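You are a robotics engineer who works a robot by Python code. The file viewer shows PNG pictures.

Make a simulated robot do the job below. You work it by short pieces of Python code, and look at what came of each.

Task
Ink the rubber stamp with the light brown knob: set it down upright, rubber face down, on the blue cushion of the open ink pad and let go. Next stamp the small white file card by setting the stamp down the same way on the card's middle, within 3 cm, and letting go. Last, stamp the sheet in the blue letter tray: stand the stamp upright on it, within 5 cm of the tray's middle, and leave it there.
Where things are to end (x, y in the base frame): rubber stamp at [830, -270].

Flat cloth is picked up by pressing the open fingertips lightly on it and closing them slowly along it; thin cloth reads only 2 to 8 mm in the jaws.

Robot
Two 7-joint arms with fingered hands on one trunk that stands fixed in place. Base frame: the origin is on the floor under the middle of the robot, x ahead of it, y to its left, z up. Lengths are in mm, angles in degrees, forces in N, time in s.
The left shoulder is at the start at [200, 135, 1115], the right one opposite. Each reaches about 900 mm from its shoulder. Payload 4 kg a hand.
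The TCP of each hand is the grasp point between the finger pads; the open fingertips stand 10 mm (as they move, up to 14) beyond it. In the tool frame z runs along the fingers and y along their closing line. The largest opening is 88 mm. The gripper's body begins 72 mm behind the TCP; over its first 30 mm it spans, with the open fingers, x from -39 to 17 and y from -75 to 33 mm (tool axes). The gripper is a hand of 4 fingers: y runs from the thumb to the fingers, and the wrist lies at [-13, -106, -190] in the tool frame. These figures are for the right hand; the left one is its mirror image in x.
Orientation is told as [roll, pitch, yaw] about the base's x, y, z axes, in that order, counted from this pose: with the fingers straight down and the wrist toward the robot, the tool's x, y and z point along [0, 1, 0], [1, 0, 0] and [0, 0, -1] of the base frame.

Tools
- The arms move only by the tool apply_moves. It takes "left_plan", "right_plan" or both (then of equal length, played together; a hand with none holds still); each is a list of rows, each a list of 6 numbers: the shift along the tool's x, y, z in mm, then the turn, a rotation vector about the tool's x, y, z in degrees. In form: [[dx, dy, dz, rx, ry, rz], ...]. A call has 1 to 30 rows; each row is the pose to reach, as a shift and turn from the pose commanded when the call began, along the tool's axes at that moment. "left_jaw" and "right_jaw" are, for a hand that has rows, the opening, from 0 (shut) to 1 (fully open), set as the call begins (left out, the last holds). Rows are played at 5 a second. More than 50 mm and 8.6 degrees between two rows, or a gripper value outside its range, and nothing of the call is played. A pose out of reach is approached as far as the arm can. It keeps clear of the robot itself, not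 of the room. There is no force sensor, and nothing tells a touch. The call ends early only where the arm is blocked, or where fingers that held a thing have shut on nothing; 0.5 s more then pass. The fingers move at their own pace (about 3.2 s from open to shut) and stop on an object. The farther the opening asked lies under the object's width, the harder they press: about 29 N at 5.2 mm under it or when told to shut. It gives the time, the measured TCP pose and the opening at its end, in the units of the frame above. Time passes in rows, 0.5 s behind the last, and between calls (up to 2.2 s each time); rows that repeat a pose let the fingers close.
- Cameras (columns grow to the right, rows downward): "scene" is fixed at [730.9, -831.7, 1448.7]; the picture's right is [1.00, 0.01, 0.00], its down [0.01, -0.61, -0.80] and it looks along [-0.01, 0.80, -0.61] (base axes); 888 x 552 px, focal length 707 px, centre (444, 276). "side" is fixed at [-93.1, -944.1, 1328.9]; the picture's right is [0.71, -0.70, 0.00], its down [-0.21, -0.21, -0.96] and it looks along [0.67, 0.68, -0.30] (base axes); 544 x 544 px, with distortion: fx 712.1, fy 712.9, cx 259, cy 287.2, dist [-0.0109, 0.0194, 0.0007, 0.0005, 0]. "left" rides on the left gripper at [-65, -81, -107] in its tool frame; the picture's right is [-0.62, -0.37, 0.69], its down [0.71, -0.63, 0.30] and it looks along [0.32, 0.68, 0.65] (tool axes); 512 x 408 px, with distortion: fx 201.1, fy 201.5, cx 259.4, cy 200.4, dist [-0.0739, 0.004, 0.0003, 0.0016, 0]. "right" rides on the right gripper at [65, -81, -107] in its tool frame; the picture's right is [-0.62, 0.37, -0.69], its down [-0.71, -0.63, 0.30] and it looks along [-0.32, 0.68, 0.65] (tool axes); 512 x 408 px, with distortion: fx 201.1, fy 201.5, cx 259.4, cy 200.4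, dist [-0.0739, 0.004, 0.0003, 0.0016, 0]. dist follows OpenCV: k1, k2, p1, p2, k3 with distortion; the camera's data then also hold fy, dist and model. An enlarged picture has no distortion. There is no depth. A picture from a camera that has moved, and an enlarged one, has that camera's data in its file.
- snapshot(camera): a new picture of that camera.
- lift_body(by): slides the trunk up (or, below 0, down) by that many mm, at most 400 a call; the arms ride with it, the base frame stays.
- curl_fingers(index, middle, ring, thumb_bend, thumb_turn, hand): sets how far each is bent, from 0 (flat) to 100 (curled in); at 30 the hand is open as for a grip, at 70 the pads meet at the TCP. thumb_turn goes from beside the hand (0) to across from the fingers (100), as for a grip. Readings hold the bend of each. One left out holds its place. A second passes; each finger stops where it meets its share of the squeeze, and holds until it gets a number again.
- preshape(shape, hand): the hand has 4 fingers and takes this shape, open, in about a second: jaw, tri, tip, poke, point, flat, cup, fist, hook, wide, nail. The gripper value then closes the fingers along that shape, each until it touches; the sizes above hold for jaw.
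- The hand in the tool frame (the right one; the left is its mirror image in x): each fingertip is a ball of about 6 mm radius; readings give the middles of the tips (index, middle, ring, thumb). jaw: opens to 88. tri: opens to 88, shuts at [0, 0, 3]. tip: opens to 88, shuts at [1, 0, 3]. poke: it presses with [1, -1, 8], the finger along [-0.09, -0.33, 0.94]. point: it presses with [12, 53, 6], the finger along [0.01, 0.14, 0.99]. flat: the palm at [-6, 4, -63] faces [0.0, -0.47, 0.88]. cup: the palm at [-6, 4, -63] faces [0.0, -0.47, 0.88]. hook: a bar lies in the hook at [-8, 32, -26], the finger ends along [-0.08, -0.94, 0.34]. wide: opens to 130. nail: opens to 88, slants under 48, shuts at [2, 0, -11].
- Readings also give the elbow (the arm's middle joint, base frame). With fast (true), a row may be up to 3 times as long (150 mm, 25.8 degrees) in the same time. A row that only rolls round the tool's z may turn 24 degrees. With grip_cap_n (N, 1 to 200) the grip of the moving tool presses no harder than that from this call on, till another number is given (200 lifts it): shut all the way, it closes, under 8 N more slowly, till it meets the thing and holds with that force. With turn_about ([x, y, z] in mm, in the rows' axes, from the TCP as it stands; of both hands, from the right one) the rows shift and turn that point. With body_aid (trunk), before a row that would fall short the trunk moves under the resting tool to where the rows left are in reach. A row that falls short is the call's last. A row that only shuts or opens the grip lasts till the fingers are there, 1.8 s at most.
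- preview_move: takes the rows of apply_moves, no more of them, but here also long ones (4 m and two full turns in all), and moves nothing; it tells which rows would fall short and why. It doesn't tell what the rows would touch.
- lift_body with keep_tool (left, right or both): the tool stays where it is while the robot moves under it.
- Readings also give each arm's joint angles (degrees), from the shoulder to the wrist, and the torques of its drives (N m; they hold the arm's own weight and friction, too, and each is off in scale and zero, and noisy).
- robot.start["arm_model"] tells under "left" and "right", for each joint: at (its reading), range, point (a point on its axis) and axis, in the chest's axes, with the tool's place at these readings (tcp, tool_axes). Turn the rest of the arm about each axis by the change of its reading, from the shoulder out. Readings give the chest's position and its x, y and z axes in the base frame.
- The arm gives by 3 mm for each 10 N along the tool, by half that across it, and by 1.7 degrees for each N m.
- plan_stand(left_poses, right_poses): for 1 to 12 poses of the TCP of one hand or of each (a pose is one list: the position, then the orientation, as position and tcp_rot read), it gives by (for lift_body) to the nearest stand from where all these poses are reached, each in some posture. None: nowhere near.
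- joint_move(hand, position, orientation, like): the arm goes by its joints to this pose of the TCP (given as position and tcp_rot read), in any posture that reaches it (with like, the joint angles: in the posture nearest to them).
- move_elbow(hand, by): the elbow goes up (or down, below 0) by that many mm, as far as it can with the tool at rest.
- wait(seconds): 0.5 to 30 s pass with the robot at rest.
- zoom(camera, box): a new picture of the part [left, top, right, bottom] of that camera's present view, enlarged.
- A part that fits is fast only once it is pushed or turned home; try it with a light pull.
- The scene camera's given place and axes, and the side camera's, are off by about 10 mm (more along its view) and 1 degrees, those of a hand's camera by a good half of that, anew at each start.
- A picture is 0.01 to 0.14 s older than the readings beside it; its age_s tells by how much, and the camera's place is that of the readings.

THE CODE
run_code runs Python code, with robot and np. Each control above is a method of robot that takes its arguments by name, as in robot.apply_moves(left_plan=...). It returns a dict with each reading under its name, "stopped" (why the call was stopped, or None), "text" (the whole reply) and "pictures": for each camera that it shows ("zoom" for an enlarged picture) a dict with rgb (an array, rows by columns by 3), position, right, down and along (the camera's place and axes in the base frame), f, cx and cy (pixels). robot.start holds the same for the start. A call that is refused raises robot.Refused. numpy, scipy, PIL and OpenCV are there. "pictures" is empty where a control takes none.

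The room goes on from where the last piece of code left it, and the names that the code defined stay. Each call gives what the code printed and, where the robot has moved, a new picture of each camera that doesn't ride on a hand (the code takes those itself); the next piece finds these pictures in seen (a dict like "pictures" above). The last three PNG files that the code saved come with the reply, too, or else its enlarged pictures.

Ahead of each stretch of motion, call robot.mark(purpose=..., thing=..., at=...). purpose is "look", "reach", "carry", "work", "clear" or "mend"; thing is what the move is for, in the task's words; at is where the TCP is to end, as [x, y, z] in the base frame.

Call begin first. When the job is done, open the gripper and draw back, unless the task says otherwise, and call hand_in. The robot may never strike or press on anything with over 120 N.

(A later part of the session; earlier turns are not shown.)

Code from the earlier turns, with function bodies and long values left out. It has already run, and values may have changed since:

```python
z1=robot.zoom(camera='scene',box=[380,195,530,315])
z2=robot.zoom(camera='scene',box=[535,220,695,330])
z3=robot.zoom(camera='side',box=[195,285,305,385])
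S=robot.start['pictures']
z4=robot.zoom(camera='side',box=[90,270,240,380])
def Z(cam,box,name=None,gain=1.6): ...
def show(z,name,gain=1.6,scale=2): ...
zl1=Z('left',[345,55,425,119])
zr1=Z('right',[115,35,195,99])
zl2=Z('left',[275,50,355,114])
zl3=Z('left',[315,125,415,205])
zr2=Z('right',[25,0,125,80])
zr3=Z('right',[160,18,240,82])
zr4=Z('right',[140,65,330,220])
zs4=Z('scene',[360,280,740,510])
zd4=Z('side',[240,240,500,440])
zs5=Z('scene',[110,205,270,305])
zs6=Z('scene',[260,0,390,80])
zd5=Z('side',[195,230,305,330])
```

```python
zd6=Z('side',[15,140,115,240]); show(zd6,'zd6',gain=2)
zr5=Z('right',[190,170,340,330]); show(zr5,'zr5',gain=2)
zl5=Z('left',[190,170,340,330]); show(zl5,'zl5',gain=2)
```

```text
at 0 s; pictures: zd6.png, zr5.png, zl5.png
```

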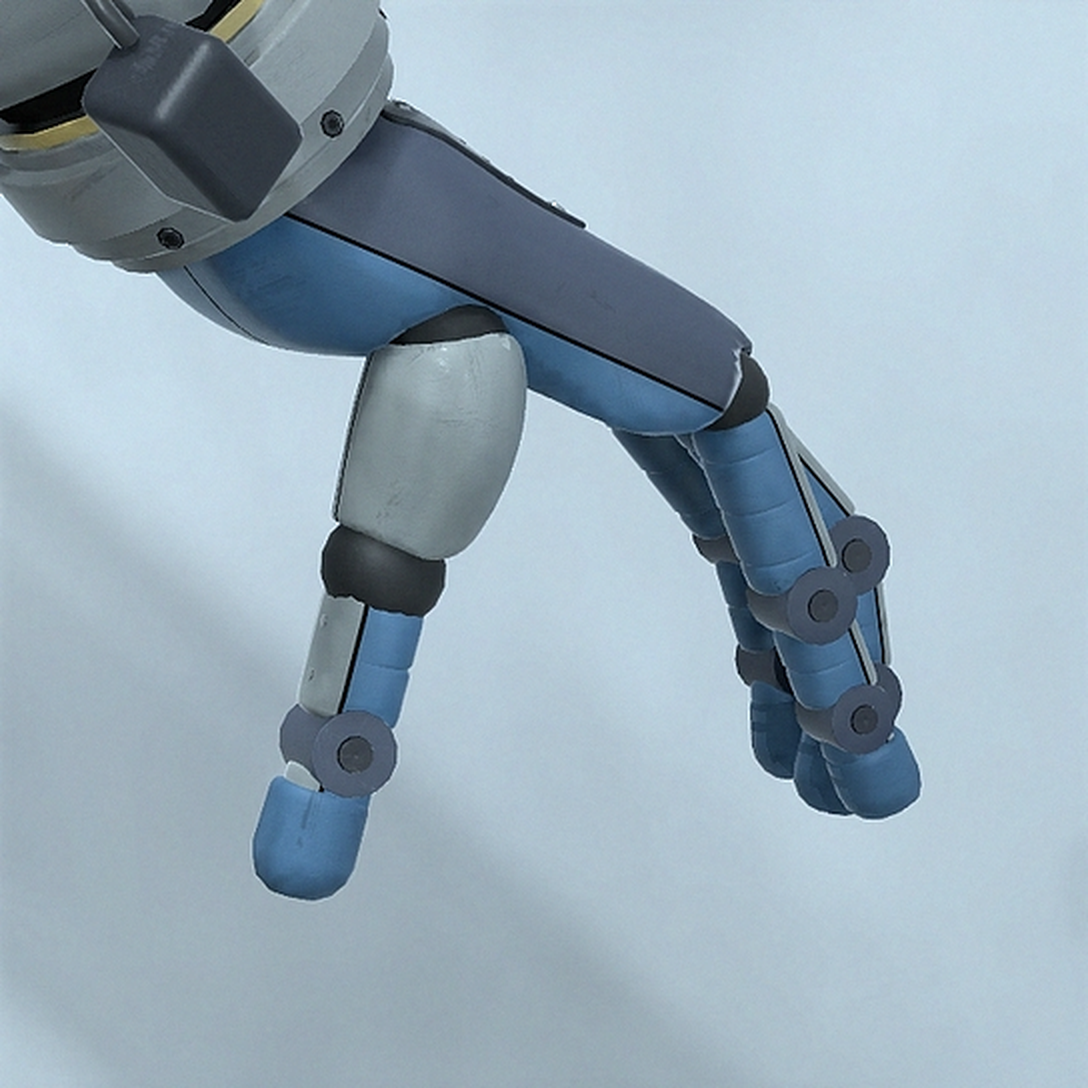

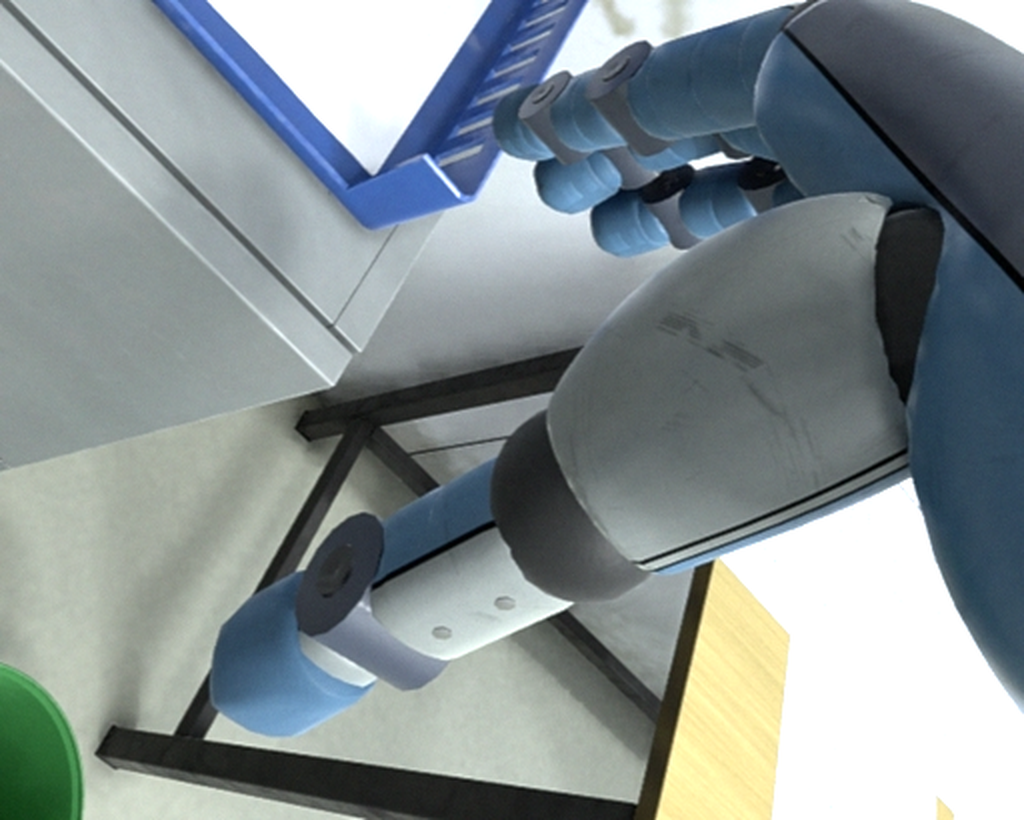

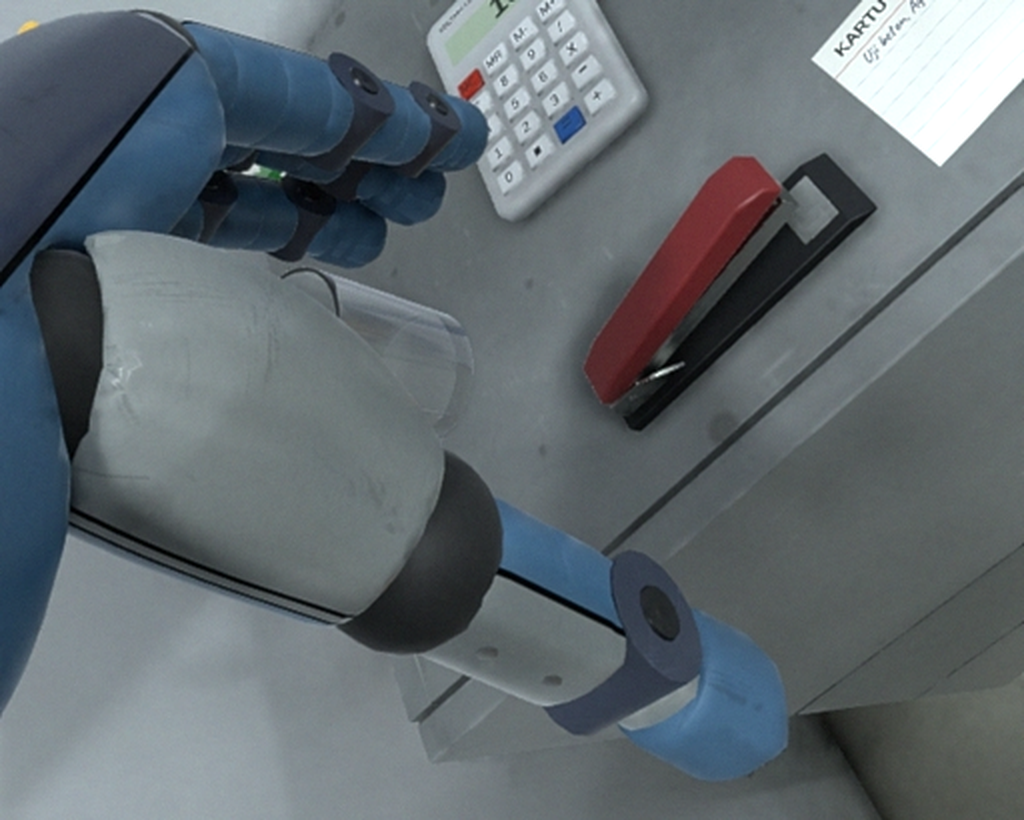

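```python
from scipy.spatial.transform import Rotation as Ro
from scipy.optimize import least_squares
R0=np.array([[0,1,0],[1,0,0],[0,0,-1.]]).T
def rpy2R(r): return Ro.from_euler('xyz',r,degrees=True).as_matrix()@R0
def R2rpy(R): return Ro.from_matrix(R@R0.T).as_euler('xyz',degrees=True)
Z1=z1['pictures']['zoom'];Z2=z2['pictures']['zoom'];Z3=z3['pictures']['zoom'];Z4=z4['pictures']['zoom']
obs=[]
def add(cam,z,sc,sig=0.25,**pts):
    for k,(u,v) in pts.items():
        obs.append((cam,z,k,(u+0.5)/sc,(v+0.5)/sc,sig))
add('scene',Z1,1,A=(398,99.5),C=(174,313.5),D=(184,100.5))
add('side',Z4,1,A=(294.5,278),B=(454,339),C=(343,379.5),D=(185.5,314.5))
add('left',zl3,2,A=(98.5,587),B=(527.5,103),C=(868.5,253),D=(343.5,791))
add('right',zr2,2,A=(497,125),B=(948,612),C=(688,646),D=(101,69))
add('scene',Z2,1,P1=(144,238),P2=(316,181),P3=(533,367))
add('left',zl2,2,sig=0.5,P2=(384,655),P3=(524,279),P4=(769,188),P1=(620,598))
add('right',zr3,2,sig=0.5,P2=(359,252),P3=(718,570),P4=(693,710),P1=(306,384))
add('side',zd5,2,sig=0.5,P2=(930,842),P1=(865,930))
add('scene',zs4,1.5,sig=0.4,S1=(182,222),S2=(987,235),seal=(259,288))
add('side',zd4,2,sig=0.4,S1=(106,695),S2=(548,509),seal=(215,701))
add('right',zr4,2,sig=0.4,S1=(177,360),S2=(522,164),seal=(288,401))
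known={}
for h in ('left','right'):
    R=rpy2R(robot.start[h+'_tcp_rot']);p=np.array(robot.start[h+'_position'])
    for n,t in zip('imrt',robot.start[h+'_fingertips']):
        known[h[0]+n]=p+R@np.array(t)
add('scene',zs5,1.5,sig=1.5,rt=(205,582),rr=(1052,728))
add('scene',zs6,1.5,sig=1.2,lt=(293,575),li=(987,605))
add('side',zd5,2,sig=1.2,rt=(155,855),rr=(872,708),rm=(790,710),ri=(708,675))
add('side',zd6,2,sig=1.2,lt=(303,858),li=(878,780))
add('right',zr5,2,sig=3,rt=(268,680),ri=(522,125),rm=(562,182),rr=(618,226))
add('left',zl5,2,sig=3,lt=(730,722),li=(462,135),lm=(418,193),lr=(358,237))
cams=['scene','side','left','right']
F0={'scene':707.,'side':712.,'left':201.,'right':201.}
def camRp(z,d):
    R=np.array([z['right'],z['down'],z['along']]).T
    u,s,vt=np.linalg.svd(R);R=u@vt
    return R@Ro.from_rotvec(np.radians(d[3:])).as_matrix(), np.array(z['position'])+R@d[:3]
def proj(z,d,P):
    R,p=camRp(z,d);q=(np.array(P)-p)@R
    return np.stack([z['cx']+z['f']*q[...,0]/q[...,2],z['cy']+z['f']*q[...,1]/q[...,2]],-1)
def ray(z,d,u,v):
    R,p=camRp(z,d);r=R@np.array([(u-z['cx'])/z['f'],(v-z['cy'])/z['f'],1]);return p,r/np.linalg.norm(r)
def tri(rs):
    A=sum(np.eye(3)-np.outer(r,r) for p,r in rs);b=sum((np.eye(3)-np.outer(r,r))@p for p,r in rs)
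    return np.linalg.solve(A,b)
def BA():
    names=sorted({o[2] for o in obs}-set(known))
    X0=np.array([tri([ray(o[1],np.zeros(6),o[3],o[4]) for o in obs if o[2]==n]) for n in names])
    def unpack(x):
        D={c:x[6*i:6*i+6] for i,c in enumerate(cams)}
        P=dict(zip(names,x[24:].reshape(-1,3)));P.update(known);return D,P
    def res(x):
        D,P=unpack(x);r=[]
        for c,z,k,u,v,s in obs:
            r+=list((proj(z,D[c],P[k])-[u,v])*F0[c]/z['f']/s)
        for c in cams:
            sg=np.array([7,7,12,.7,.7,.7])*(1 if c in('scene','side') else .55)
            r+=list(D[c]/sg)
        zs=[P[k][2] for k in 'ABCD']; r+=list((np.array(zs)-np.mean(zs))/0.6)
        zs=[P[k][2] for k in ('S1','S2','seal')]; r+=list((np.array(zs)-np.mean(zs))/0.8)
        return np.array(r)
    s=least_squares(res,np.r_[np.zeros(24),X0.ravel()])
    D,P=unpack(s.x)
    cov=np.linalg.inv(s.jac.T@s.jac);sd=np.sqrt(np.diag(cov))[24:].reshape(-1,3)
    print('cost',s.cost,len(s.fun))
    for c in cams: print(c,D[c].round(2))
    for n,e in zip(names,sd): print(n,P[n].round(1),e.round(1))
    for o,r in zip(obs,s.fun[:2*len(obs)].reshape(-1,2)):
        if abs(r).max()>1.5: print(o[0],o[2],r.round(1))
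    return D,P
D,P=BA()
```

```text
cost 16.798261647287035 141
scene [-3.82  7.59 -2.14 -0.04  0.04 -0.85]
side [-1.04 -1.5   6.13 -0.44 -0.14 -0.31]
left [-5.7  -2.68 -0.36  0.04 -0.08  0.27]
right [ 1.54 -1.27 -5.64  0.4   0.2  -0.27]
A [714.  135.  821.7] [1.5 1.5 1.5]
B [720.5   8.7 821.2] [1.5 1.2 1.5]
C [644.7   5.  821.5] [1.2 1.2 1.4]
D [638.4 131.4 821.7] [1.2 1.4 1.5]
P1 [876.5 -14.7 835.3] [2.  1.5 1.7]
P2 [930.2  16.  834.5] [2.2 1.7 1.8]
P3 [978.3 -68.7 833.9] [2.5 1.7 2. ]
P4 [926.2 -98.9 833.9] [3.3 1.6 2.4]
S1 [ 678.2 -167.5  826.1] [1.3 1.  1.4]
S2 [ 973.2 -163.1  825.6] [2.6 1.6 1.7]
seal [ 707.4 -200.5  825.6] [1.4 1.1 1.4]
at 0 s; pictures: none, as the robot has not moved
```

```python
def rr(cam,z,sc,u,v): return ray(z,D[cam],(u+.5)/sc,(v+.5)/sc)
def onz(r,h): p,d=r; return p+d*(h-p[2])/d[2]
def tri2(rs):
    X=tri(rs);return X.round(1),[round(float(np.linalg.norm(np.cross(X-p,r))),1) for p,r in rs]
print('knob c',tri2([rr('scene',Z1,1,455.5,288),rr('side',Z3,1,255,202),rr('left',zl1,2,424,343),rr('right',zr1,2,591,320)]))
K=tri([rr('scene',Z1,1,455.5,288),rr('side',Z3,1,255,202),rr('left',zl1,2,424,343),rr('right',zr1,2,591,320)])
def onaxis(r,K):
    p,d=r;n=d.copy();n[2]=0;t=((K-p)@n)/(d@n);return p+d*t
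for v,ul,ur in [(159,255,255),(170,226,284),(185,214,295),(202,212,298),(225,216,293),(245,225,285),(270,235,274),(300,233,275)]:
    a=onaxis(rr('side',Z3,1,ul,v),K);b=onaxis(rr('side',Z3,1,ur,v),K)
    print(v,((a+b)/2).round(1),np.linalg.norm(a-b).round(1))
print('rubber corner near-left',tri2([rr('side',Z3,1,194,379),rr('right',zr1,2,350,618),rr('left',zl1,2,682,638)]))
for nm,r in [('r1',rr('right',zr1,2,350,618)),('r2',rr('right',zr1,2,499,717)),('l1',rr('left',zl1,2,682,638)),('l2',rr('left',zl1,2,323,679)),('s',rr('scene',Z1,1,553,450))]:
    print(nm,onz(r,821).round(1))
print('top corners')
print(tri2([rr('scene',Z1,1,346,408),rr('right',zr1,2,364,552),rr('left',zl1,2,676,580)]))
print(tri2([rr('scene',Z1,1,522,362),rr('right',zr1,2,475,375),rr('left',zl1,2,289,632)]))
print(tri2([rr('scene',Z1,1,559,408),rr('right',zr1,2,628,488),rr('left',zl1,2,345,493)]))
print(tri2([rr('right',zr1,2,526,672),rr('left',zl1,2,733,427)]))
print('sheet',[onz(rr('right',zr4,2,*p),825.7).round(1) for p in [(177,360),(522,164),(733,449),(536,743)]])
print('tray top')
print(tri2([rr('scene',zs4,1.5,130,58),rr('side',zd4,2,35,553),rr('right',zr4,2,158,220)]))
print(tri2([rr('scene',zs4,1.5,1072,82),rr('side',zd4,2,556,370),rr('right',zr4,2,585,55)]))
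print(tri2([rr('scene',zs4,1.5,1270,645),rr('side',zd4,2,1037,509),rr('right',zr4,2,832,421)]))
print(tri2([rr('scene',zs4,1.5,60,615),rr('side',zd4,2,535,758),rr('right',zr4,2,632,768)]))
print('pad rim')
print(tri2([rr('scene',Z2,1,127,226),rr('left',zl2,2,620,614),rr('right',zr3,2,288,372),rr('side',zd5,2,832,932)]))
print(tri2([rr('scene',Z2,1,316,164),rr('left',zl2,2,358,678),rr('right',zr3,2,352,220),rr('side',zd5,2,915,825)]))
print(tri2([rr('scene',Z2,1,555,364),rr('left',zl2,2,514,262),rr('right',zr3,2,735,567)]))
print(tri2([rr('scene',Z2,1,354,438),rr('left',zl2,2,786,156),rr('right',zr3,2,707,729)]))
Pc=np.mean([P[k] for k in('P1','P2','P3','P4')],0);print('pad c',Pc)
v=(P['P3']-P['P2'])+(P['P4']-P['P1']);print(np.degrees(np.arctan2(v[1],v[0])),np.linalg.norm(v)/2)
Cc=np.mean([P[k] for k in 'ABCD'],0);print(Cc)
sc=S['scene']
print('pen cup base',onz(rr('scene',sc,1,597,219),821),'top',onz(rr('scene',sc,1,604,170),921))
print('wall',onz(rr('scene',sc,1,617,128),821),onz(rr('scene',sc,1,758,522),821))
print('stapler',onz(rr('scene',sc,1,413,208),821))
```

```text
knob c (array([734.6, -61.9, 882.2]), [0.4, 0.5, 0.2, 0.0])
159 [734.8 -62.1 898.3] 0.0
170 [734.8 -62.2 894.1] 21.1
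185 [734.6 -62.1 888.4] 29.4
202 [734.7 -62.2 881.8] 31.3
225 [734.6 -62.1 872.8] 28.1
245 [734.7 -62.2 865. ] 21.9
270 [734.6 -62.  855.2] 14.3
300 [734.5 -61.8 843.4] 15.4
rubber corner near-left (array([704. , -62.9, 821.2]), [0.3, 0.4, 0.3])
r1 [703.9 -63.2 821. ]
r2 [715.1 -85.7 821. ]
l1 [704.5 -62.9 821. ]
l2 [755.2 -37.9 821. ]
s [765.7 -60.2 821. ]
top corners
(array([702. , -62.7, 837.2]), [0.4, 0.1, 0.3])
(array([755.5, -36.3, 836.1]), [0.5, 0.8, 0.4])
(array([766.9, -60.9, 837.3]), [0.5, 0.8, 0.4])
(array([714.8, -87.1, 835.5]), [0.7, 0.7])
sheet [array([ 678.4, -167.3,  825.7]), array([ 972.1, -163.3,  825.7]), array([ 975.1, -370.8,  825.7]), array([ 681.4, -375.2,  825.7])]
tray top
(array([ 659.7, -145.7,  886.2]), [1.0, 0.5, 1.3])
(array([ 996.6, -145.5,  884.1]), [0.3, 0.4, 0.5])
(array([ 995.2, -393.2,  884.1]), [0.7, 0.4, 1.1])
(array([ 658.5, -393.3,  884.8]), [0.5, 0.2, 0.6])
pad rim
(array([871.5, -11.5, 836.6]), [0.2, 0.2, 0.1, 0.1])
(array([931. ,  22. , 836.2]), [0.3, 0.6, 0.9, 0.2])
(array([983.4, -70.3, 836. ]), [0.4, 0.2, 0.3])
(array([ 923.7, -104.3,  836.3]), [0.4, 0.7, 0.7])
pad c [927.7656434  -41.57492622 834.40925684]
-59.95664227650683 97.65175982497784
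[679.38104263  70.01933292 821.51238285]
pen cup base [962.13908842 138.45697721 821.        ] top [955.70854471 120.31578643 921.        ]
wall [1052.96854975  478.86382354  821.        ] [1040.40123793 -417.42839409  821.        ]
stapler [661.0546983  159.35674116 821.        ]
at 0 s; pictures: none, as the robot has not moved
```

```python
cur={'p':np.array(robot.start['right_position'],float),'R':rpy2R(robot.start['right_tcp_rot'])}
def row(p,R,c=None):
    c=c or cur
    return [float(a) for a in np.r_[c['R'].T@(np.array(p)-c['p']),Ro.from_matrix(c['R'].T@R).as_rotvec(degrees=True)]]
def Y(y,pitch=0,roll=0): return rpy2R([roll,pitch,y])
for y0,y1,y2 in [(-60,30,5),(-50,40,15),(50,-36,-36)]:
    way=[([734.7,-62,940],y0),([734.7,-62,881],y0),([734.7,-62,930],y0),([927.6,-41.3,930],y1),([927.6,-41.3,894],y1),([927.6,-41.3,930],y1),([679,70,920],y2),([679,70,881],y2),([679,70,980],y2),([828,-270,980],y2),([828,-270,886],y2),([828,-270,1000],y2)]
    r=robot.preview_move(right_plan=[row(p,Y(y)) for p,y in way])
    print(y0,r['text'])
```

```text
-60 right hand would fall short: row 4, 5, 6 (row 4: joint 7 at its end (1 is at the shoulder); short by 6.0 mm and 3.0 degrees; another posture of the arm reaches the last pose; with body_aid the robot looks for a place from which the rows are in reach)
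right fingertips at the last pose, as now bent (base frame): [[875.0, -260.0, 1000.0], [878.0, -274.0, 999.0], [879.0, -288.0, 1002.0], [777.0, -274.0, 1000.0]]
-50 right hand would fall short: row 4, 5, 6, 7 (row 4: joint 7 at its end (1 is at the shoulder); short by 22.0 mm and 10.0 degrees; another posture of the arm reaches the last pose; with body_aid the robot looks for a place from which the rows are in reach)
right fingertips at the last pose, as now bent (base frame): [[873.0, -252.0, 1000.0], [878.0, -265.0, 999.0], [881.0, -279.0, 1002.0], [779.0, -283.0, 1000.0]]
50 right hand would fall short: row 7, 8, 9, 10, 11, 12 (row 7: the arm would meet the other arm; short by 240.0 mm and 0.0 degrees; another posture of the arm reaches the last pose; with body_aid the robot looks for a place from which the rows are in reach)
right fingertips at the last pose, as now bent (base frame): [[870.0, -294.0, 1000.0], [862.0, -306.0, 999.0], [854.0, -318.0, 1002.0], [786.0, -240.0, 1000.0]]
at 0 s; pictures: scene, side
```

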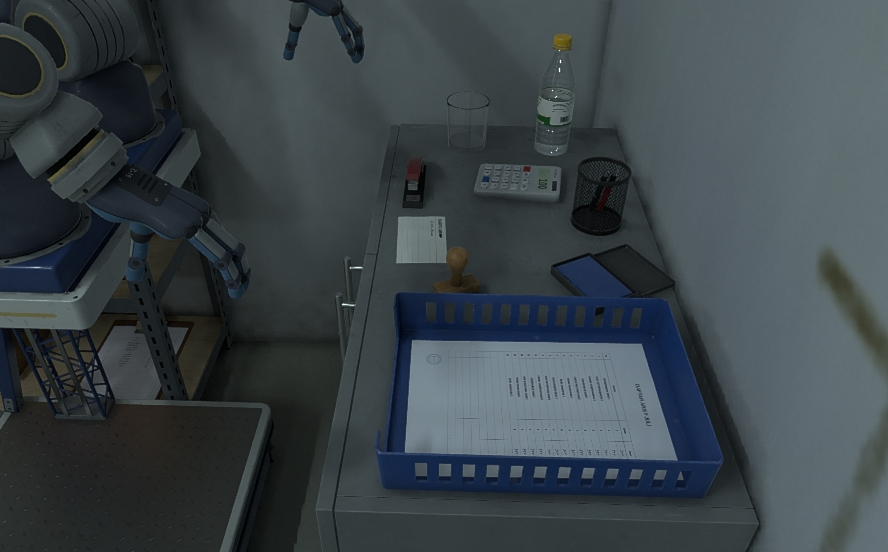

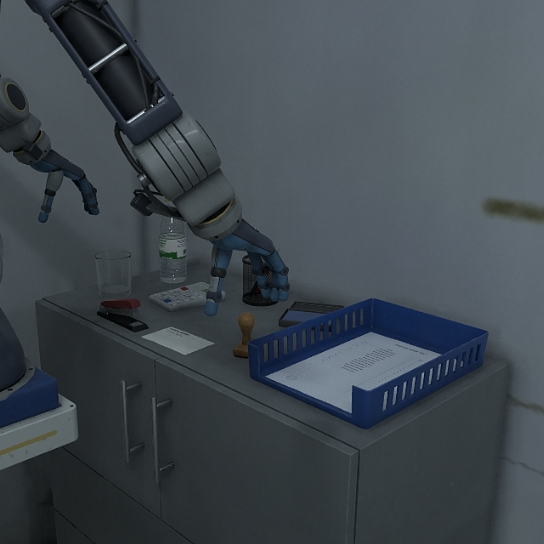

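```python
for y0,y1,y2 in [(-65,20,5),(-60,20,5),(-60,15,5),(-70,10,0),(-75,10,-5),(50,-36,20),(60,-26,30),(55,-25,10),(45,-35,15)]:
    way=[([734.7,-62,940],y0),([734.7,-62,881],y0),([734.7,-62,930],y0),([927.6,-41.3,930],y1),([927.6,-41.3,894],y1),([927.6,-41.3,930],y1),([679,70,920],y2),([679,70,881],y2),([679,70,980],y2),([828,-270,980],y2),([828,-270,886],y2),([828,-270,1000],y2)]
    r=robot.preview_move(right_plan=[row(p,Y(y)) for p,y in way])
    print(y0,y1,y2,r['text'].split('\n')[0])
print(r.keys()); print(r['text'])
```

```text
-65 20 5 every row is in reach
-60 20 5 every row is in reach
-60 15 5 every row is in reach
-70 10 0 every row is in reach
-75 10 -5 right hand would fall short: row 8 (row 8: the arm would meet the other arm; short by 30.0 mm and 0.0 degrees; another posture of the arm reaches the last pose; with body_aid the robot looks for a place from which the rows are in reach)
50 -36 20 right hand would fall short: row 7, 8, 9, 10, 11, 12 (row 7: the arm would meet the other arm; short by 243.0 mm and 50.0 degrees; another posture of the arm reaches the last pose; with body_aid the robot looks for a place from which the rows are in reach)
60 -26 30 every row is in reach
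55 -25 10 every row is in reach
45 -35 15 right hand would fall short: row 7, 8, 9, 10, 11, 12 (row 7: the arm would meet the other arm; short by 244.0 mm and 45.0 degrees; another posture of the arm reaches the last pose; with body_aid the robot looks for a place from which the rows are in reach)
dict_keys(['stopped', 'text', 'right hand would fall short', 'right fingertips at the last pose, as now bent (base frame)', 'pictures'])
right hand would fall short: row 7, 8, 9, 10, 11, 12 (row 7: the arm would meet the other arm; short by 244.0 mm and 45.0 degrees; another posture of the arm reaches the last pose; with body_aid the robot looks for a place from which the rows are in reach)
right fingertips at the last pose, as now bent (base frame): [[873.0, -252.0, 1000.0], [878.0, -265.0, 999.0], [881.0, -279.0, 1002.0], [779.0, -283.0, 1000.0]]
at 0 s; pictures: scene, side
```

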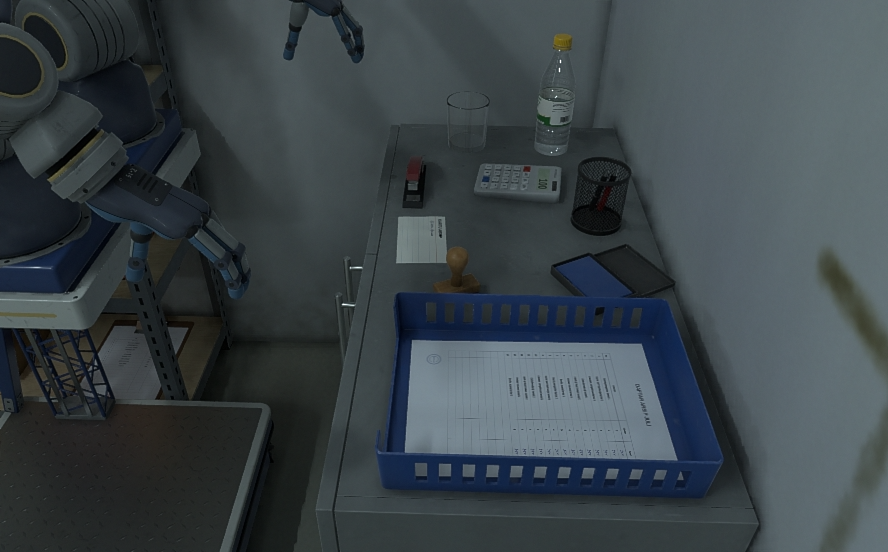

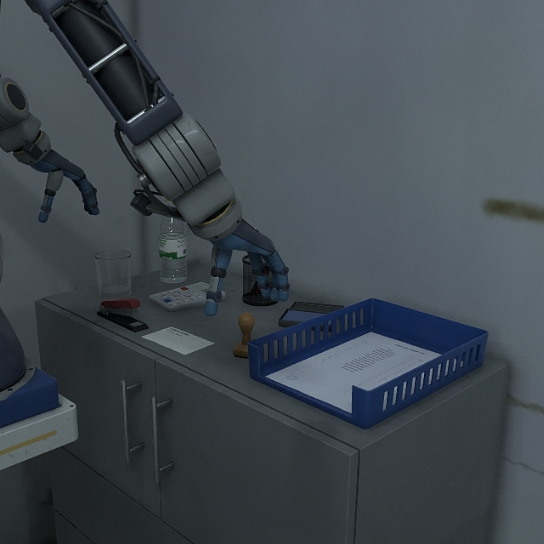

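```python
am=robot.start['arm_model']['right'];ch=np.array(robot.start['chest position'])
def fk(q):
    R=np.eye(3);t=np.zeros(3);pts=[];axs=[]
    for a,p,ax,qq in zip(am['at'],am['point'],am['axis'],q):
        p=np.array(p);ax=np.array(ax);ax=ax/np.linalg.norm(ax)
        pts.append(R@p+t+ch);axs.append(R@ax)
        Rj=Ro.from_rotvec(ax*np.radians(qq-a)).as_matrix()
        t=R@(p-Rj@p)+t;R=R@Rj
    return R@np.array(am['tcp'])+t+ch,R@np.array(am['tool_axes']).T,np.array(pts),np.array(axs)
def ik(q,p,R):
    q=np.array(q,float)
    for i in range(30):
        pp,RR,pts,axs=fk(q)
        e=np.r_[(p-pp)/300,Ro.from_matrix(R@RR.T).as_rotvec()]
        if np.linalg.norm(e)<1e-4:break
        J=np.vstack([np.cross(axs,pp-pts).T/300,axs.T])
        q+=np.degrees(J.T@np.linalg.solve(J@J.T+1e-4*np.eye(6),e))
    return q
for y0,y1,y2 in [(-60,20,15),(58,-24,25)]:
    way=[(cur['p'],0),([734.7,-62,940],y0),([734.7,-62,881],y0),([734.7,-62,930],y0),([927.6,-41.3,930],y1),([927.6,-41.3,894],y1),([927.6,-41.3,930],y1),([679,70,920],y2),([679,70,881],y2),([679,70,980],y2),([828,-270,980],y2),([828,-270,886],y2),([828,-270,1000],y2)]
    q=am['at'];print(y0)
    for (a,ya),(b,yb) in zip(way,way[1:]):
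        m=999
        for s in np.linspace(0,1,30):
            q=ik(q,np.array(a)*(1-s)+np.array(b)*s,Y(ya*(1-s)+yb*s));m=min(m,abs(q[5]))
        print(b,yb,q.round(0),round(m),fk(q)[2][3].round(0))
```

```text
-60
[734.7, -62, 940] -60 [ -60.   64.  -65.   99.  213.  -36. -126.] 0 [ 396.  133. 1257.]
[734.7, -62, 881] -60 [ -57.   69.  -60.   99.  216.  -31. -125.] 31 [ 411.  137. 1223.]
[734.7, -62, 930] -60 [ -59.   65.  -64.   99.  214.  -35. -126.] 31 [ 399.  134. 1251.]
[927.6, -41.3, 930] 20 [  -2.   63.    4.   56.  195.  -26. -209.] 12 [ 537. -119. 1244.]
[927.6, -41.3, 894] 20 [  -2.   67.    5.   56.  195.  -23. -210.] 23 [ 544. -120. 1223.]
[927.6, -41.3, 930] 20 [  -2.   63.    4.   56.  195.  -26. -209.] 23 [ 537. -119. 1244.]
[679, 70, 920] 15 [ -23.   36.    1.  118.  207.   12. -200.] 0 [ 423.  -40. 1382.]
[679, 70, 881] 15 [ -20.   42.    4.  118.  204.   18. -198.] 12 [ 451.  -40. 1357.]
[679, 70, 980] 15 [ -31.   29.   -9.  117.  211.    3. -202.] 3 [ 379.  -35. 1412.]
[828, -270, 980] 15 [  33.   48.   24.   83.  190.  -21. -224.] 0 [ 452. -280. 1330.]
[828, -270, 886] 15 [  34.   58.   25.   83.  189.  -12. -228.] 12 [ 477. -302. 1276.]
[828, -270, 1000] 15 [  32.   46.   23.   82.  190.  -24. -223.] 12 [ 446. -275. 1339.]
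58
[734.7, -62, 940] 58 [  -0.   41.   -4.  101.   67.   38. -116.] 29 [ 465. -136. 1360.]
[734.7, -62, 881] 58 [   2.   48.   -1.  101.   74.   34. -125.] 34 [ 493. -147. 1325.]
[734.7, -62, 930] 58 [   0.   43.   -4.  101.   68.   37. -117.] 34 [ 470. -138. 1354.]
[927.6, -41.3, 930] -24 [-34.  77. -63.  54.  55.  41.  15.] 17 [ 512.   36. 1176.]
[927.6, -41.3, 894] -24 [-34.  80. -62.  54.  56.  38.  15.] 38 [ 516.   36. 1157.]
[927.6, -41.3, 930] -24 [-34.  77. -63.  54.  55.  41.  15.] 38 [ 512.   36. 1176.]
[679, 70, 920] 25 [ -0.  39.  26. 118.  42. -16. -54.] 2 [ 454. -118. 1371.]
[679, 70, 881] 25 [  2.  46.  29. 117.  37. -21. -52.] 16 [ 483. -128. 1340.]
[679, 70, 980] 25 [-11.  29.  13. 117.  52.  -4. -58.] 4 [ 402.  -89. 1411.]
[828, -270, 980] 25 [ 27.  48.  13.  79.  33.  31. -71.] 0 [ 464. -262. 1327.]
[828, -270, 886] 25 [ 30.  58.  17.  79.  35.  22. -79.] 22 [ 487. -288. 1274.]
[828, -270, 1000] 25 [ 26.  47.  12.  78.  32.  33. -69.] 22 [ 459. -256. 1335.]
at 0 s; pictures: none, as the robot has not moved
```

```python
from scipy.ndimage import gaussian_filter1d
def path(way,vmax=38,wmax=7.0,rnd=12,nmin=3):
    """way: list of (xyz,yaw). Corners rounded, eased start and end."""
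    r0=R2rpy(cur['R'])
    W=np.array([np.r_[cur['p'],r0]]+[np.r_[p,0,0,y] for p,y in way],float)
    d=np.diff(W,axis=0)
    L=np.maximum(np.linalg.norm(d[:,:3],axis=1),np.linalg.norm(d[:,3:],axis=1)*vmax/wmax)
    s=np.r_[0,np.cumsum(L)]
    n=max(int(s[-1])+1,20);ss=np.linspace(0,s[-1],n)
    Q=np.stack([np.interp(ss,s,W[:,i]) for i in range(6)],1)
    if len(way)>1:
        E=np.vstack([2*Q[0]-Q[:0:-1],Q,2*Q[-1]-Q[-2::-1]])
        Q=gaussian_filter1d(E,rnd,axis=0)[n-1:2*n-1]
    for N in range(nmin,60):
        k=np.arange(N)+.5;ramp=min(3.5,N/2)
        w=np.sin(np.pi/2*np.minimum(1,np.minimum(k,N-k)/ramp))
        st=w/w.sum()*s[-1]
        if st.max()<=vmax:break
    u=np.cumsum(st)
    out=np.stack([np.interp(u,ss,Q[:,i]) for i in range(6)],1);out[-1]=W[-1]
    return out
def rows(Q): return [row(q[:3],rpy2R(q[3:])) for q in Q]
def rep(r):
    print('t',r.get('clock'),'stopped',r['stopped'])
    for k in ('position','tcp_rot','finger_gap','bend','fingertips','joint angles','joint torques','elbow'): print(' ',k,r.get('right_'+k))
    print('  chest',r.get('chest position'))
def go(Q,**kw):
    global last
    r=robot.apply_moves(right_plan=rows(Q),**kw);last=r
    if r['stopped']:
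        print(r['text']);cur['p']=np.array(r['right_position'],float);cur['R']=rpy2R(r['right_tcp_rot'])
    else:
        cur['p']=Q[-1,:3].copy();cur['R']=rpy2R(Q[-1,3:])
    rep(r);return r
for y0,y1,y2,y3 in [(62,-20,39,36),(65,-18,42,25),(62,-24,39,20)]:
    Q=path([([715,-85,965],y0-3),([734.7,-62,925],y0)])
    way=[([734.7,-62,881],y0),([734.7,-62,930],y0),([927.6,-41.3,930],y1),([927.6,-41.3,894],y1),([927.6,-41.3,930],y1),([679,70,920],y2),([679,70,881],y2),([679,70,980],y2),([828,-270,980],y3),([828,-270,886],y3),([828,-270,1000],y3)]
    r=robot.preview_move(right_plan=rows(Q)+[row(p,Y(y)) for p,y in way])
    print(len(Q),y0,y1,y2,r['text'].split('\n')[0])
print(Q.round(1))
```

```text
13 62 -20 39 every row is in reach
13 65 -18 42 every row is in reach
13 62 -24 39 every row is in reach
[[ 4.8840e+02 -3.1600e+02  1.0402e+03  0.0000e+00  1.0000e-01  1.3000e+00]
 [ 5.0420e+02 -2.9990e+02  1.0350e+03  0.0000e+00  1.0000e-01  5.4000e+00]
 [ 5.2710e+02 -2.7660e+02  1.0274e+03  0.0000e+00  1.0000e-01  1.1200e+01]
 [ 5.5250e+02 -2.5070e+02  1.0189e+03  0.0000e+00  1.0000e-01  1.7600e+01]
 [ 5.7790e+02 -2.2480e+02  1.0105e+03  0.0000e+00  1.0000e-01  2.4100e+01]
 [ 6.0330e+02 -1.9890e+02  1.0021e+03  0.0000e+00  0.0000e+00  3.0600e+01]
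 [ 6.2870e+02 -1.7300e+02  9.9370e+02  0.0000e+00  0.0000e+00  3.7000e+01]
 [ 6.5410e+02 -1.4710e+02  9.8520e+02  0.0000e+00  0.0000e+00  4.3500e+01]
 [ 6.7950e+02 -1.2120e+02  9.7680e+02  0.0000e+00  0.0000e+00  5.0000e+01]
 [ 7.0470e+02 -9.5500e+01  9.6800e+02  0.0000e+00  0.0000e+00  5.6300e+01]
 [ 7.2220e+02 -7.6500e+01  9.4990e+02  0.0000e+00  0.0000e+00  6.0100e+01]
 [ 7.3140e+02 -6.5800e+01  9.3160e+02  0.0000e+00  0.0000e+00  6.1500e+01]
 [ 7.3470e+02 -6.2000e+01  9.2500e+02  0.0000e+00  0.0000e+00  6.2000e+01]]
at 0 s; pictures: scene, side
```

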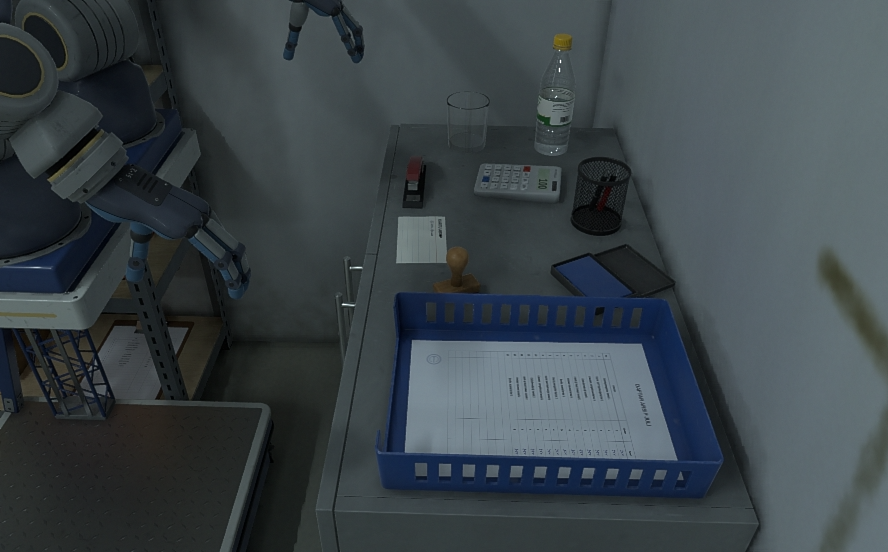

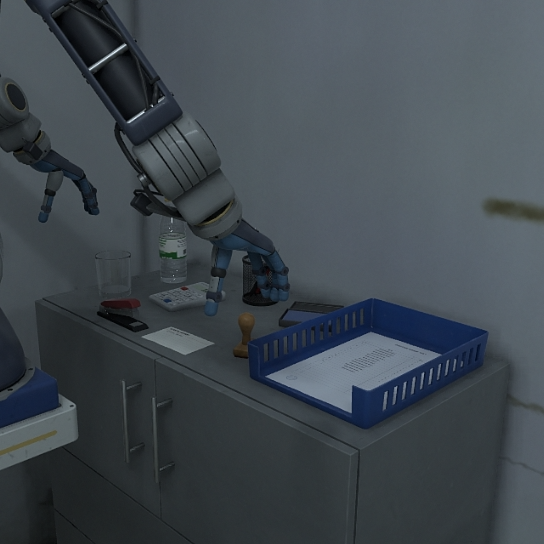

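```python
robot.mark(purpose='reach',thing='rubber stamp with the light brown knob',at=[734.7,-62,882])
r=robot.preshape(shape='tri',hand='right');rep(r)
y0=63
Q=path([([715,-85,965],y0-3),([734.7,-62,922],y0)])
r=go(Q,right_jaw=0.62)
r1=r
h1=robot.snapshot(camera='right')['pictures']['right'];show(h1,'h1')
a1=Z('scene',[395,175,535,305]);show(a1,'a1',scale=1.5,gain=2)
b1=Z('side',[195,255,305,365]);show(b1,'b1',gain=2)
```

```text
t 0.9 stopped None
  position [482.9, -321.8, 1042.4]
  tcp_rot [0.0, 0.2, -0.1]
  finger_gap 86.4
  bend [31.0, 30.0, 93.0, 30.0, 97.0]
  fingertips [[7.7, 49.4, 2.5], [-7.7, 50.1, 2.8], [-20.9, -6.4, -43.9], [0.5, -49.9, 0.6]]
  joint angles [25.4, 2.5, -23.5, 142.5, 74.0, 29.0, -113.9]
  joint torques [0.43, -6.64, -0.4, -5.68, 0.13, 0.24, -0.01]
  elbow [237.3, -170.8, 1474.6]
  chest [200.6, -0.7, 1113.1]
t 4.6 stopped None
  position [732.8, -60.3, 922.9]
  tcp_rot [0.1, 0.2, 63.0]
  finger_gap 53.3
  bend [45.0, 45.0, 95.0, 46.0, 99.0]
  fingertips [[6.7, 32.7, 3.2], [-7.3, 32.9, 3.5], [-20.6, -5.9, -45.5], [0.3, -33.4, 3.3]]
  joint angles [1.9, 43.8, -1.4, 99.8, 64.0, 38.6, -118.6]
  joint torques [0.66, -18.71, 0.2, -5.36, 0.18, 0.19, -0.04]
  elbow [474.9, -147.8, 1349.7]
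  chest [201.0, -0.5, 1113.0]
at 5 s; pictures: scene, side, h1.png, a1.png, b1.png
```

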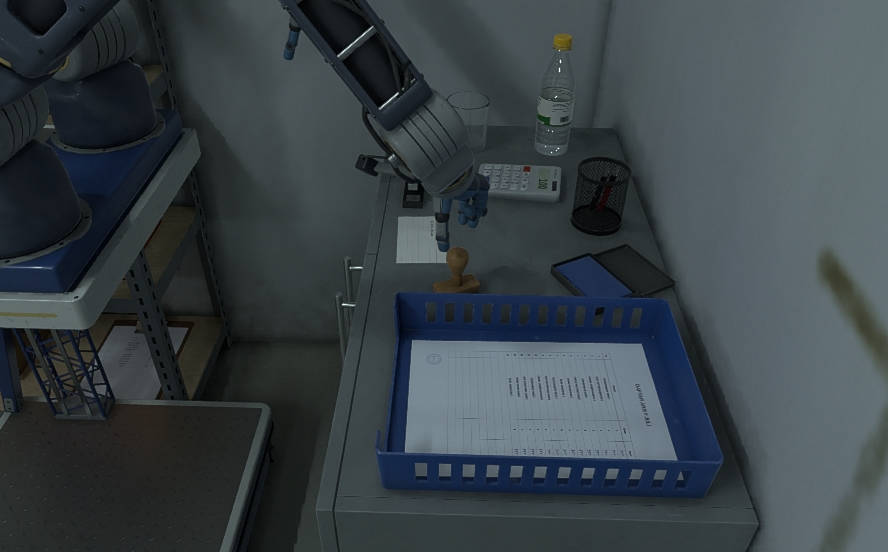

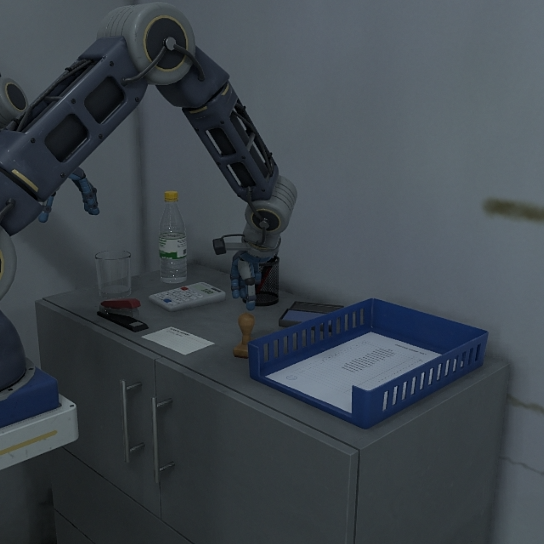

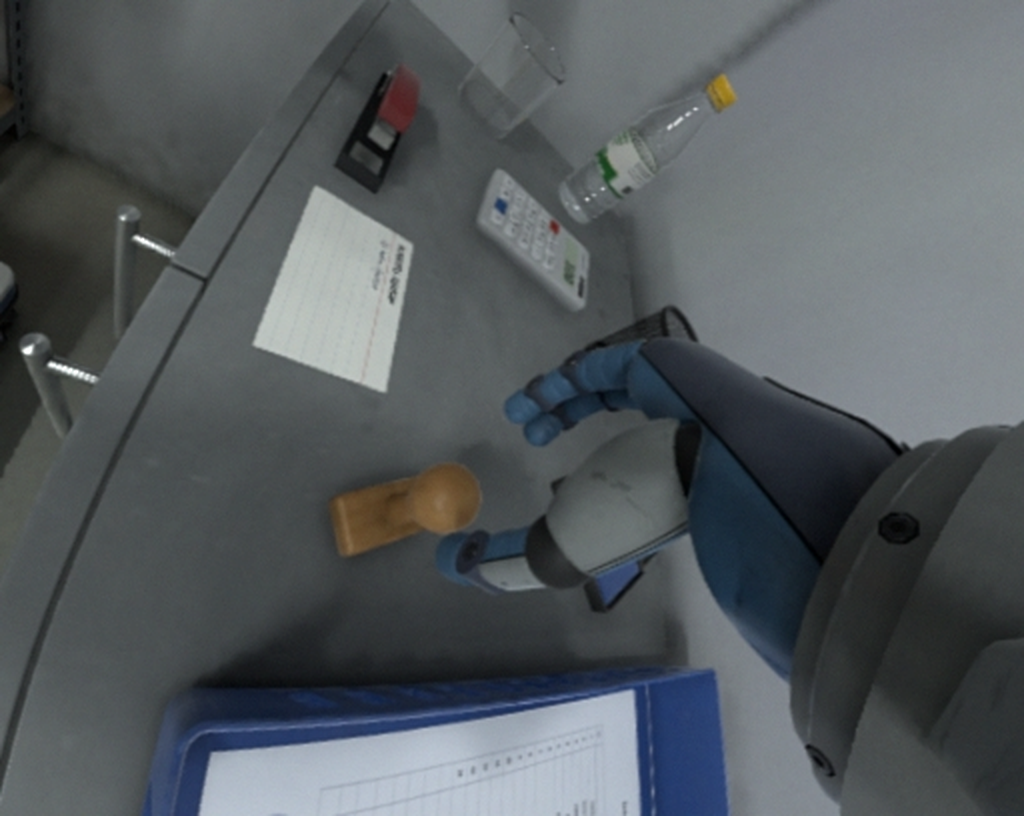

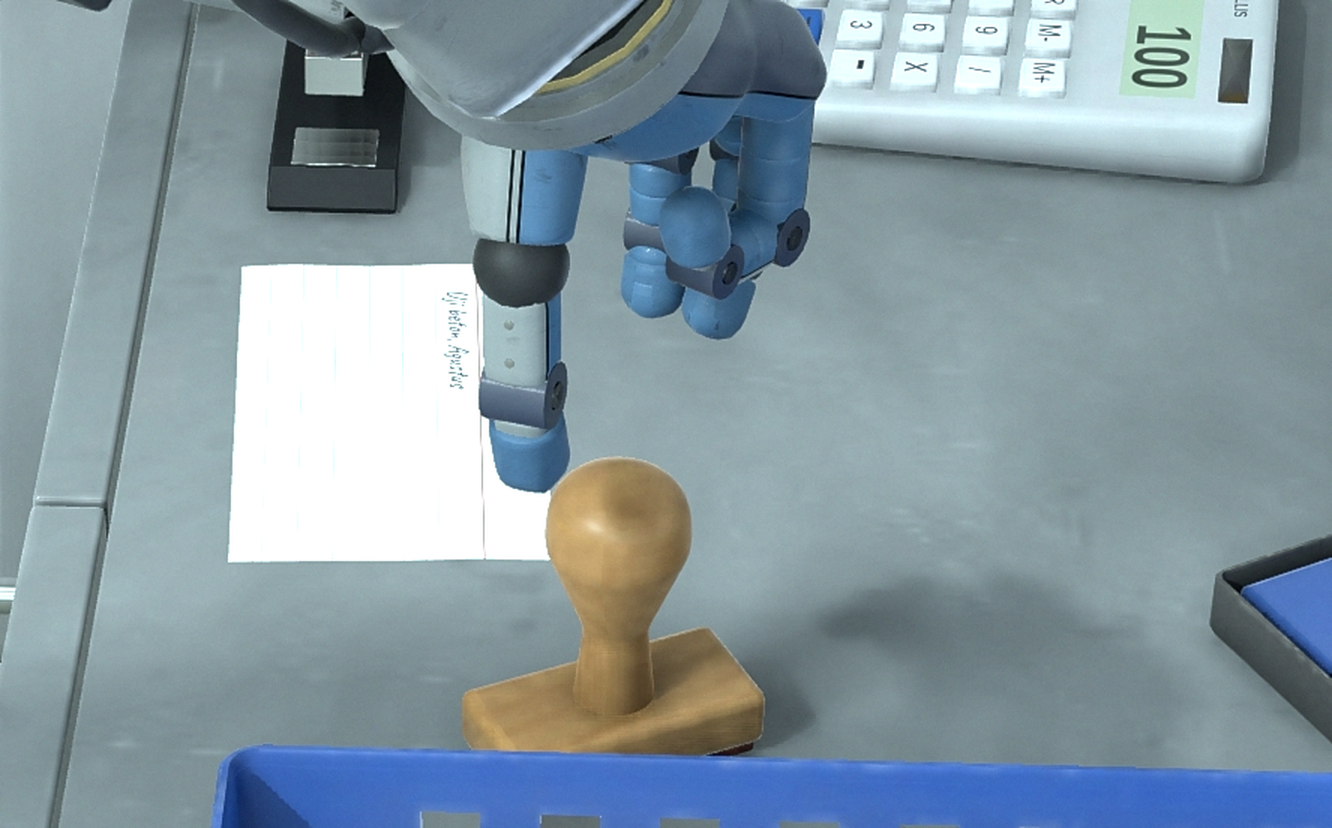

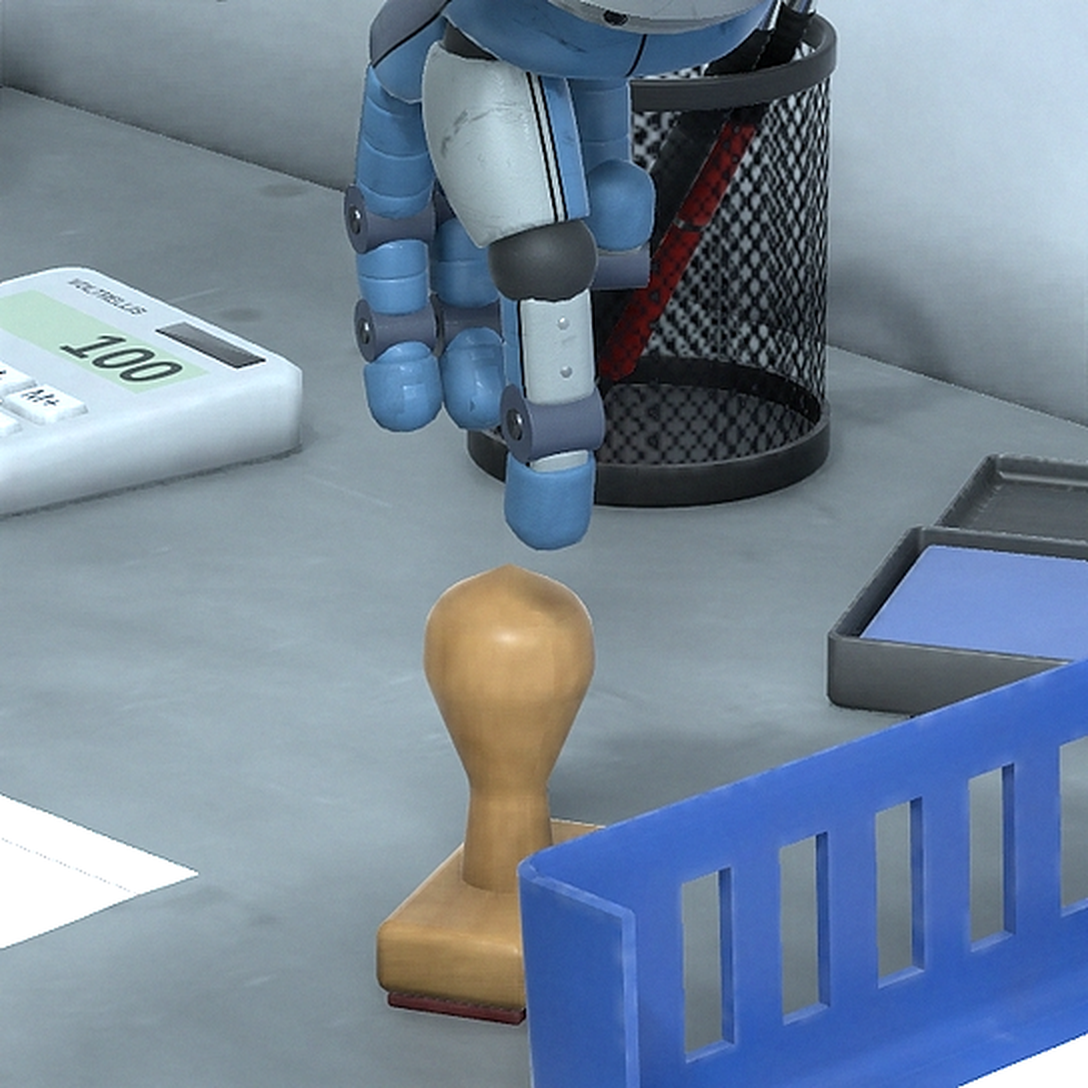

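```python
s=robot.snapshot(camera='right');print(s['text'])
def tips(r):
    R=rpy2R(r['right_tcp_rot']);p=np.array(r['right_position']);return np.array([p+R@np.array(t) for t in r['right_fingertips']])
T=tips(r1);print(T.round(1))
print((proj(a1,D['scene'],T)*1.5).round(0));print((proj(b1,D['side'],T)*2).round(0))
print('thumb',tri2([rr('scene',a1,1.5,531,460),rr('side',b1,2,547,515)]))
print('index',tri2([rr('scene',a1,1.5,652,288),rr('side',b1,2,403,398)]))
print('middle',tri2([rr('scene',a1,1.5,716,309),rr('side',b1,2,478,398)]))
hz=Z('right',[150,180,300,300]);show(hz,'hz')
hc=Z('right',[105,85,245,205]);show(hc,'hc',gain=1.2)
print(hz['position'],h1['position'])
print('K',proj(hz,D['right'],K)*2, proj(hz,D['right'],T)*2)
print([ (proj(hc,D['right'],P[k])*2).round(0) for k in 'ABCD'])
```

```text
taken
[[741.7 -28.1 919.6]
 [754.2 -34.3 919.3]
 [748.6 -74.8 968.4]
 [717.4 -89.9 919.7]]
[[658. 295.]
 [717. 313.]
 [700. 217.]
 [538. 458.]]
[[412. 404.]
 [484. 398.]
 [616. 196.]
 [547. 513.]]
thumb (array([716.1, -91.4, 920. ]), [0.0, 0.0])
index (array([740.4, -27.3, 920.6]), [0.1, 0.1])
middle (array([754.1, -32.7, 919. ]), [0.1, 0.1])
[ 637.8 -102.8 1032.4] [ 637.8 -102.8 1032.4]
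K [501.86381531 466.12294525] [[ 740.87525674  184.56267573]
 [ 802.99079118  256.42627155]
 [1116.23822395  504.85678691]
 [ 533.19817296  656.85761214]]
[array([743., 288.]), array([656., 768.]), array([204., 610.]), array([406.,  75.])]
at 5 s; pictures: hz.png, hc.png
```

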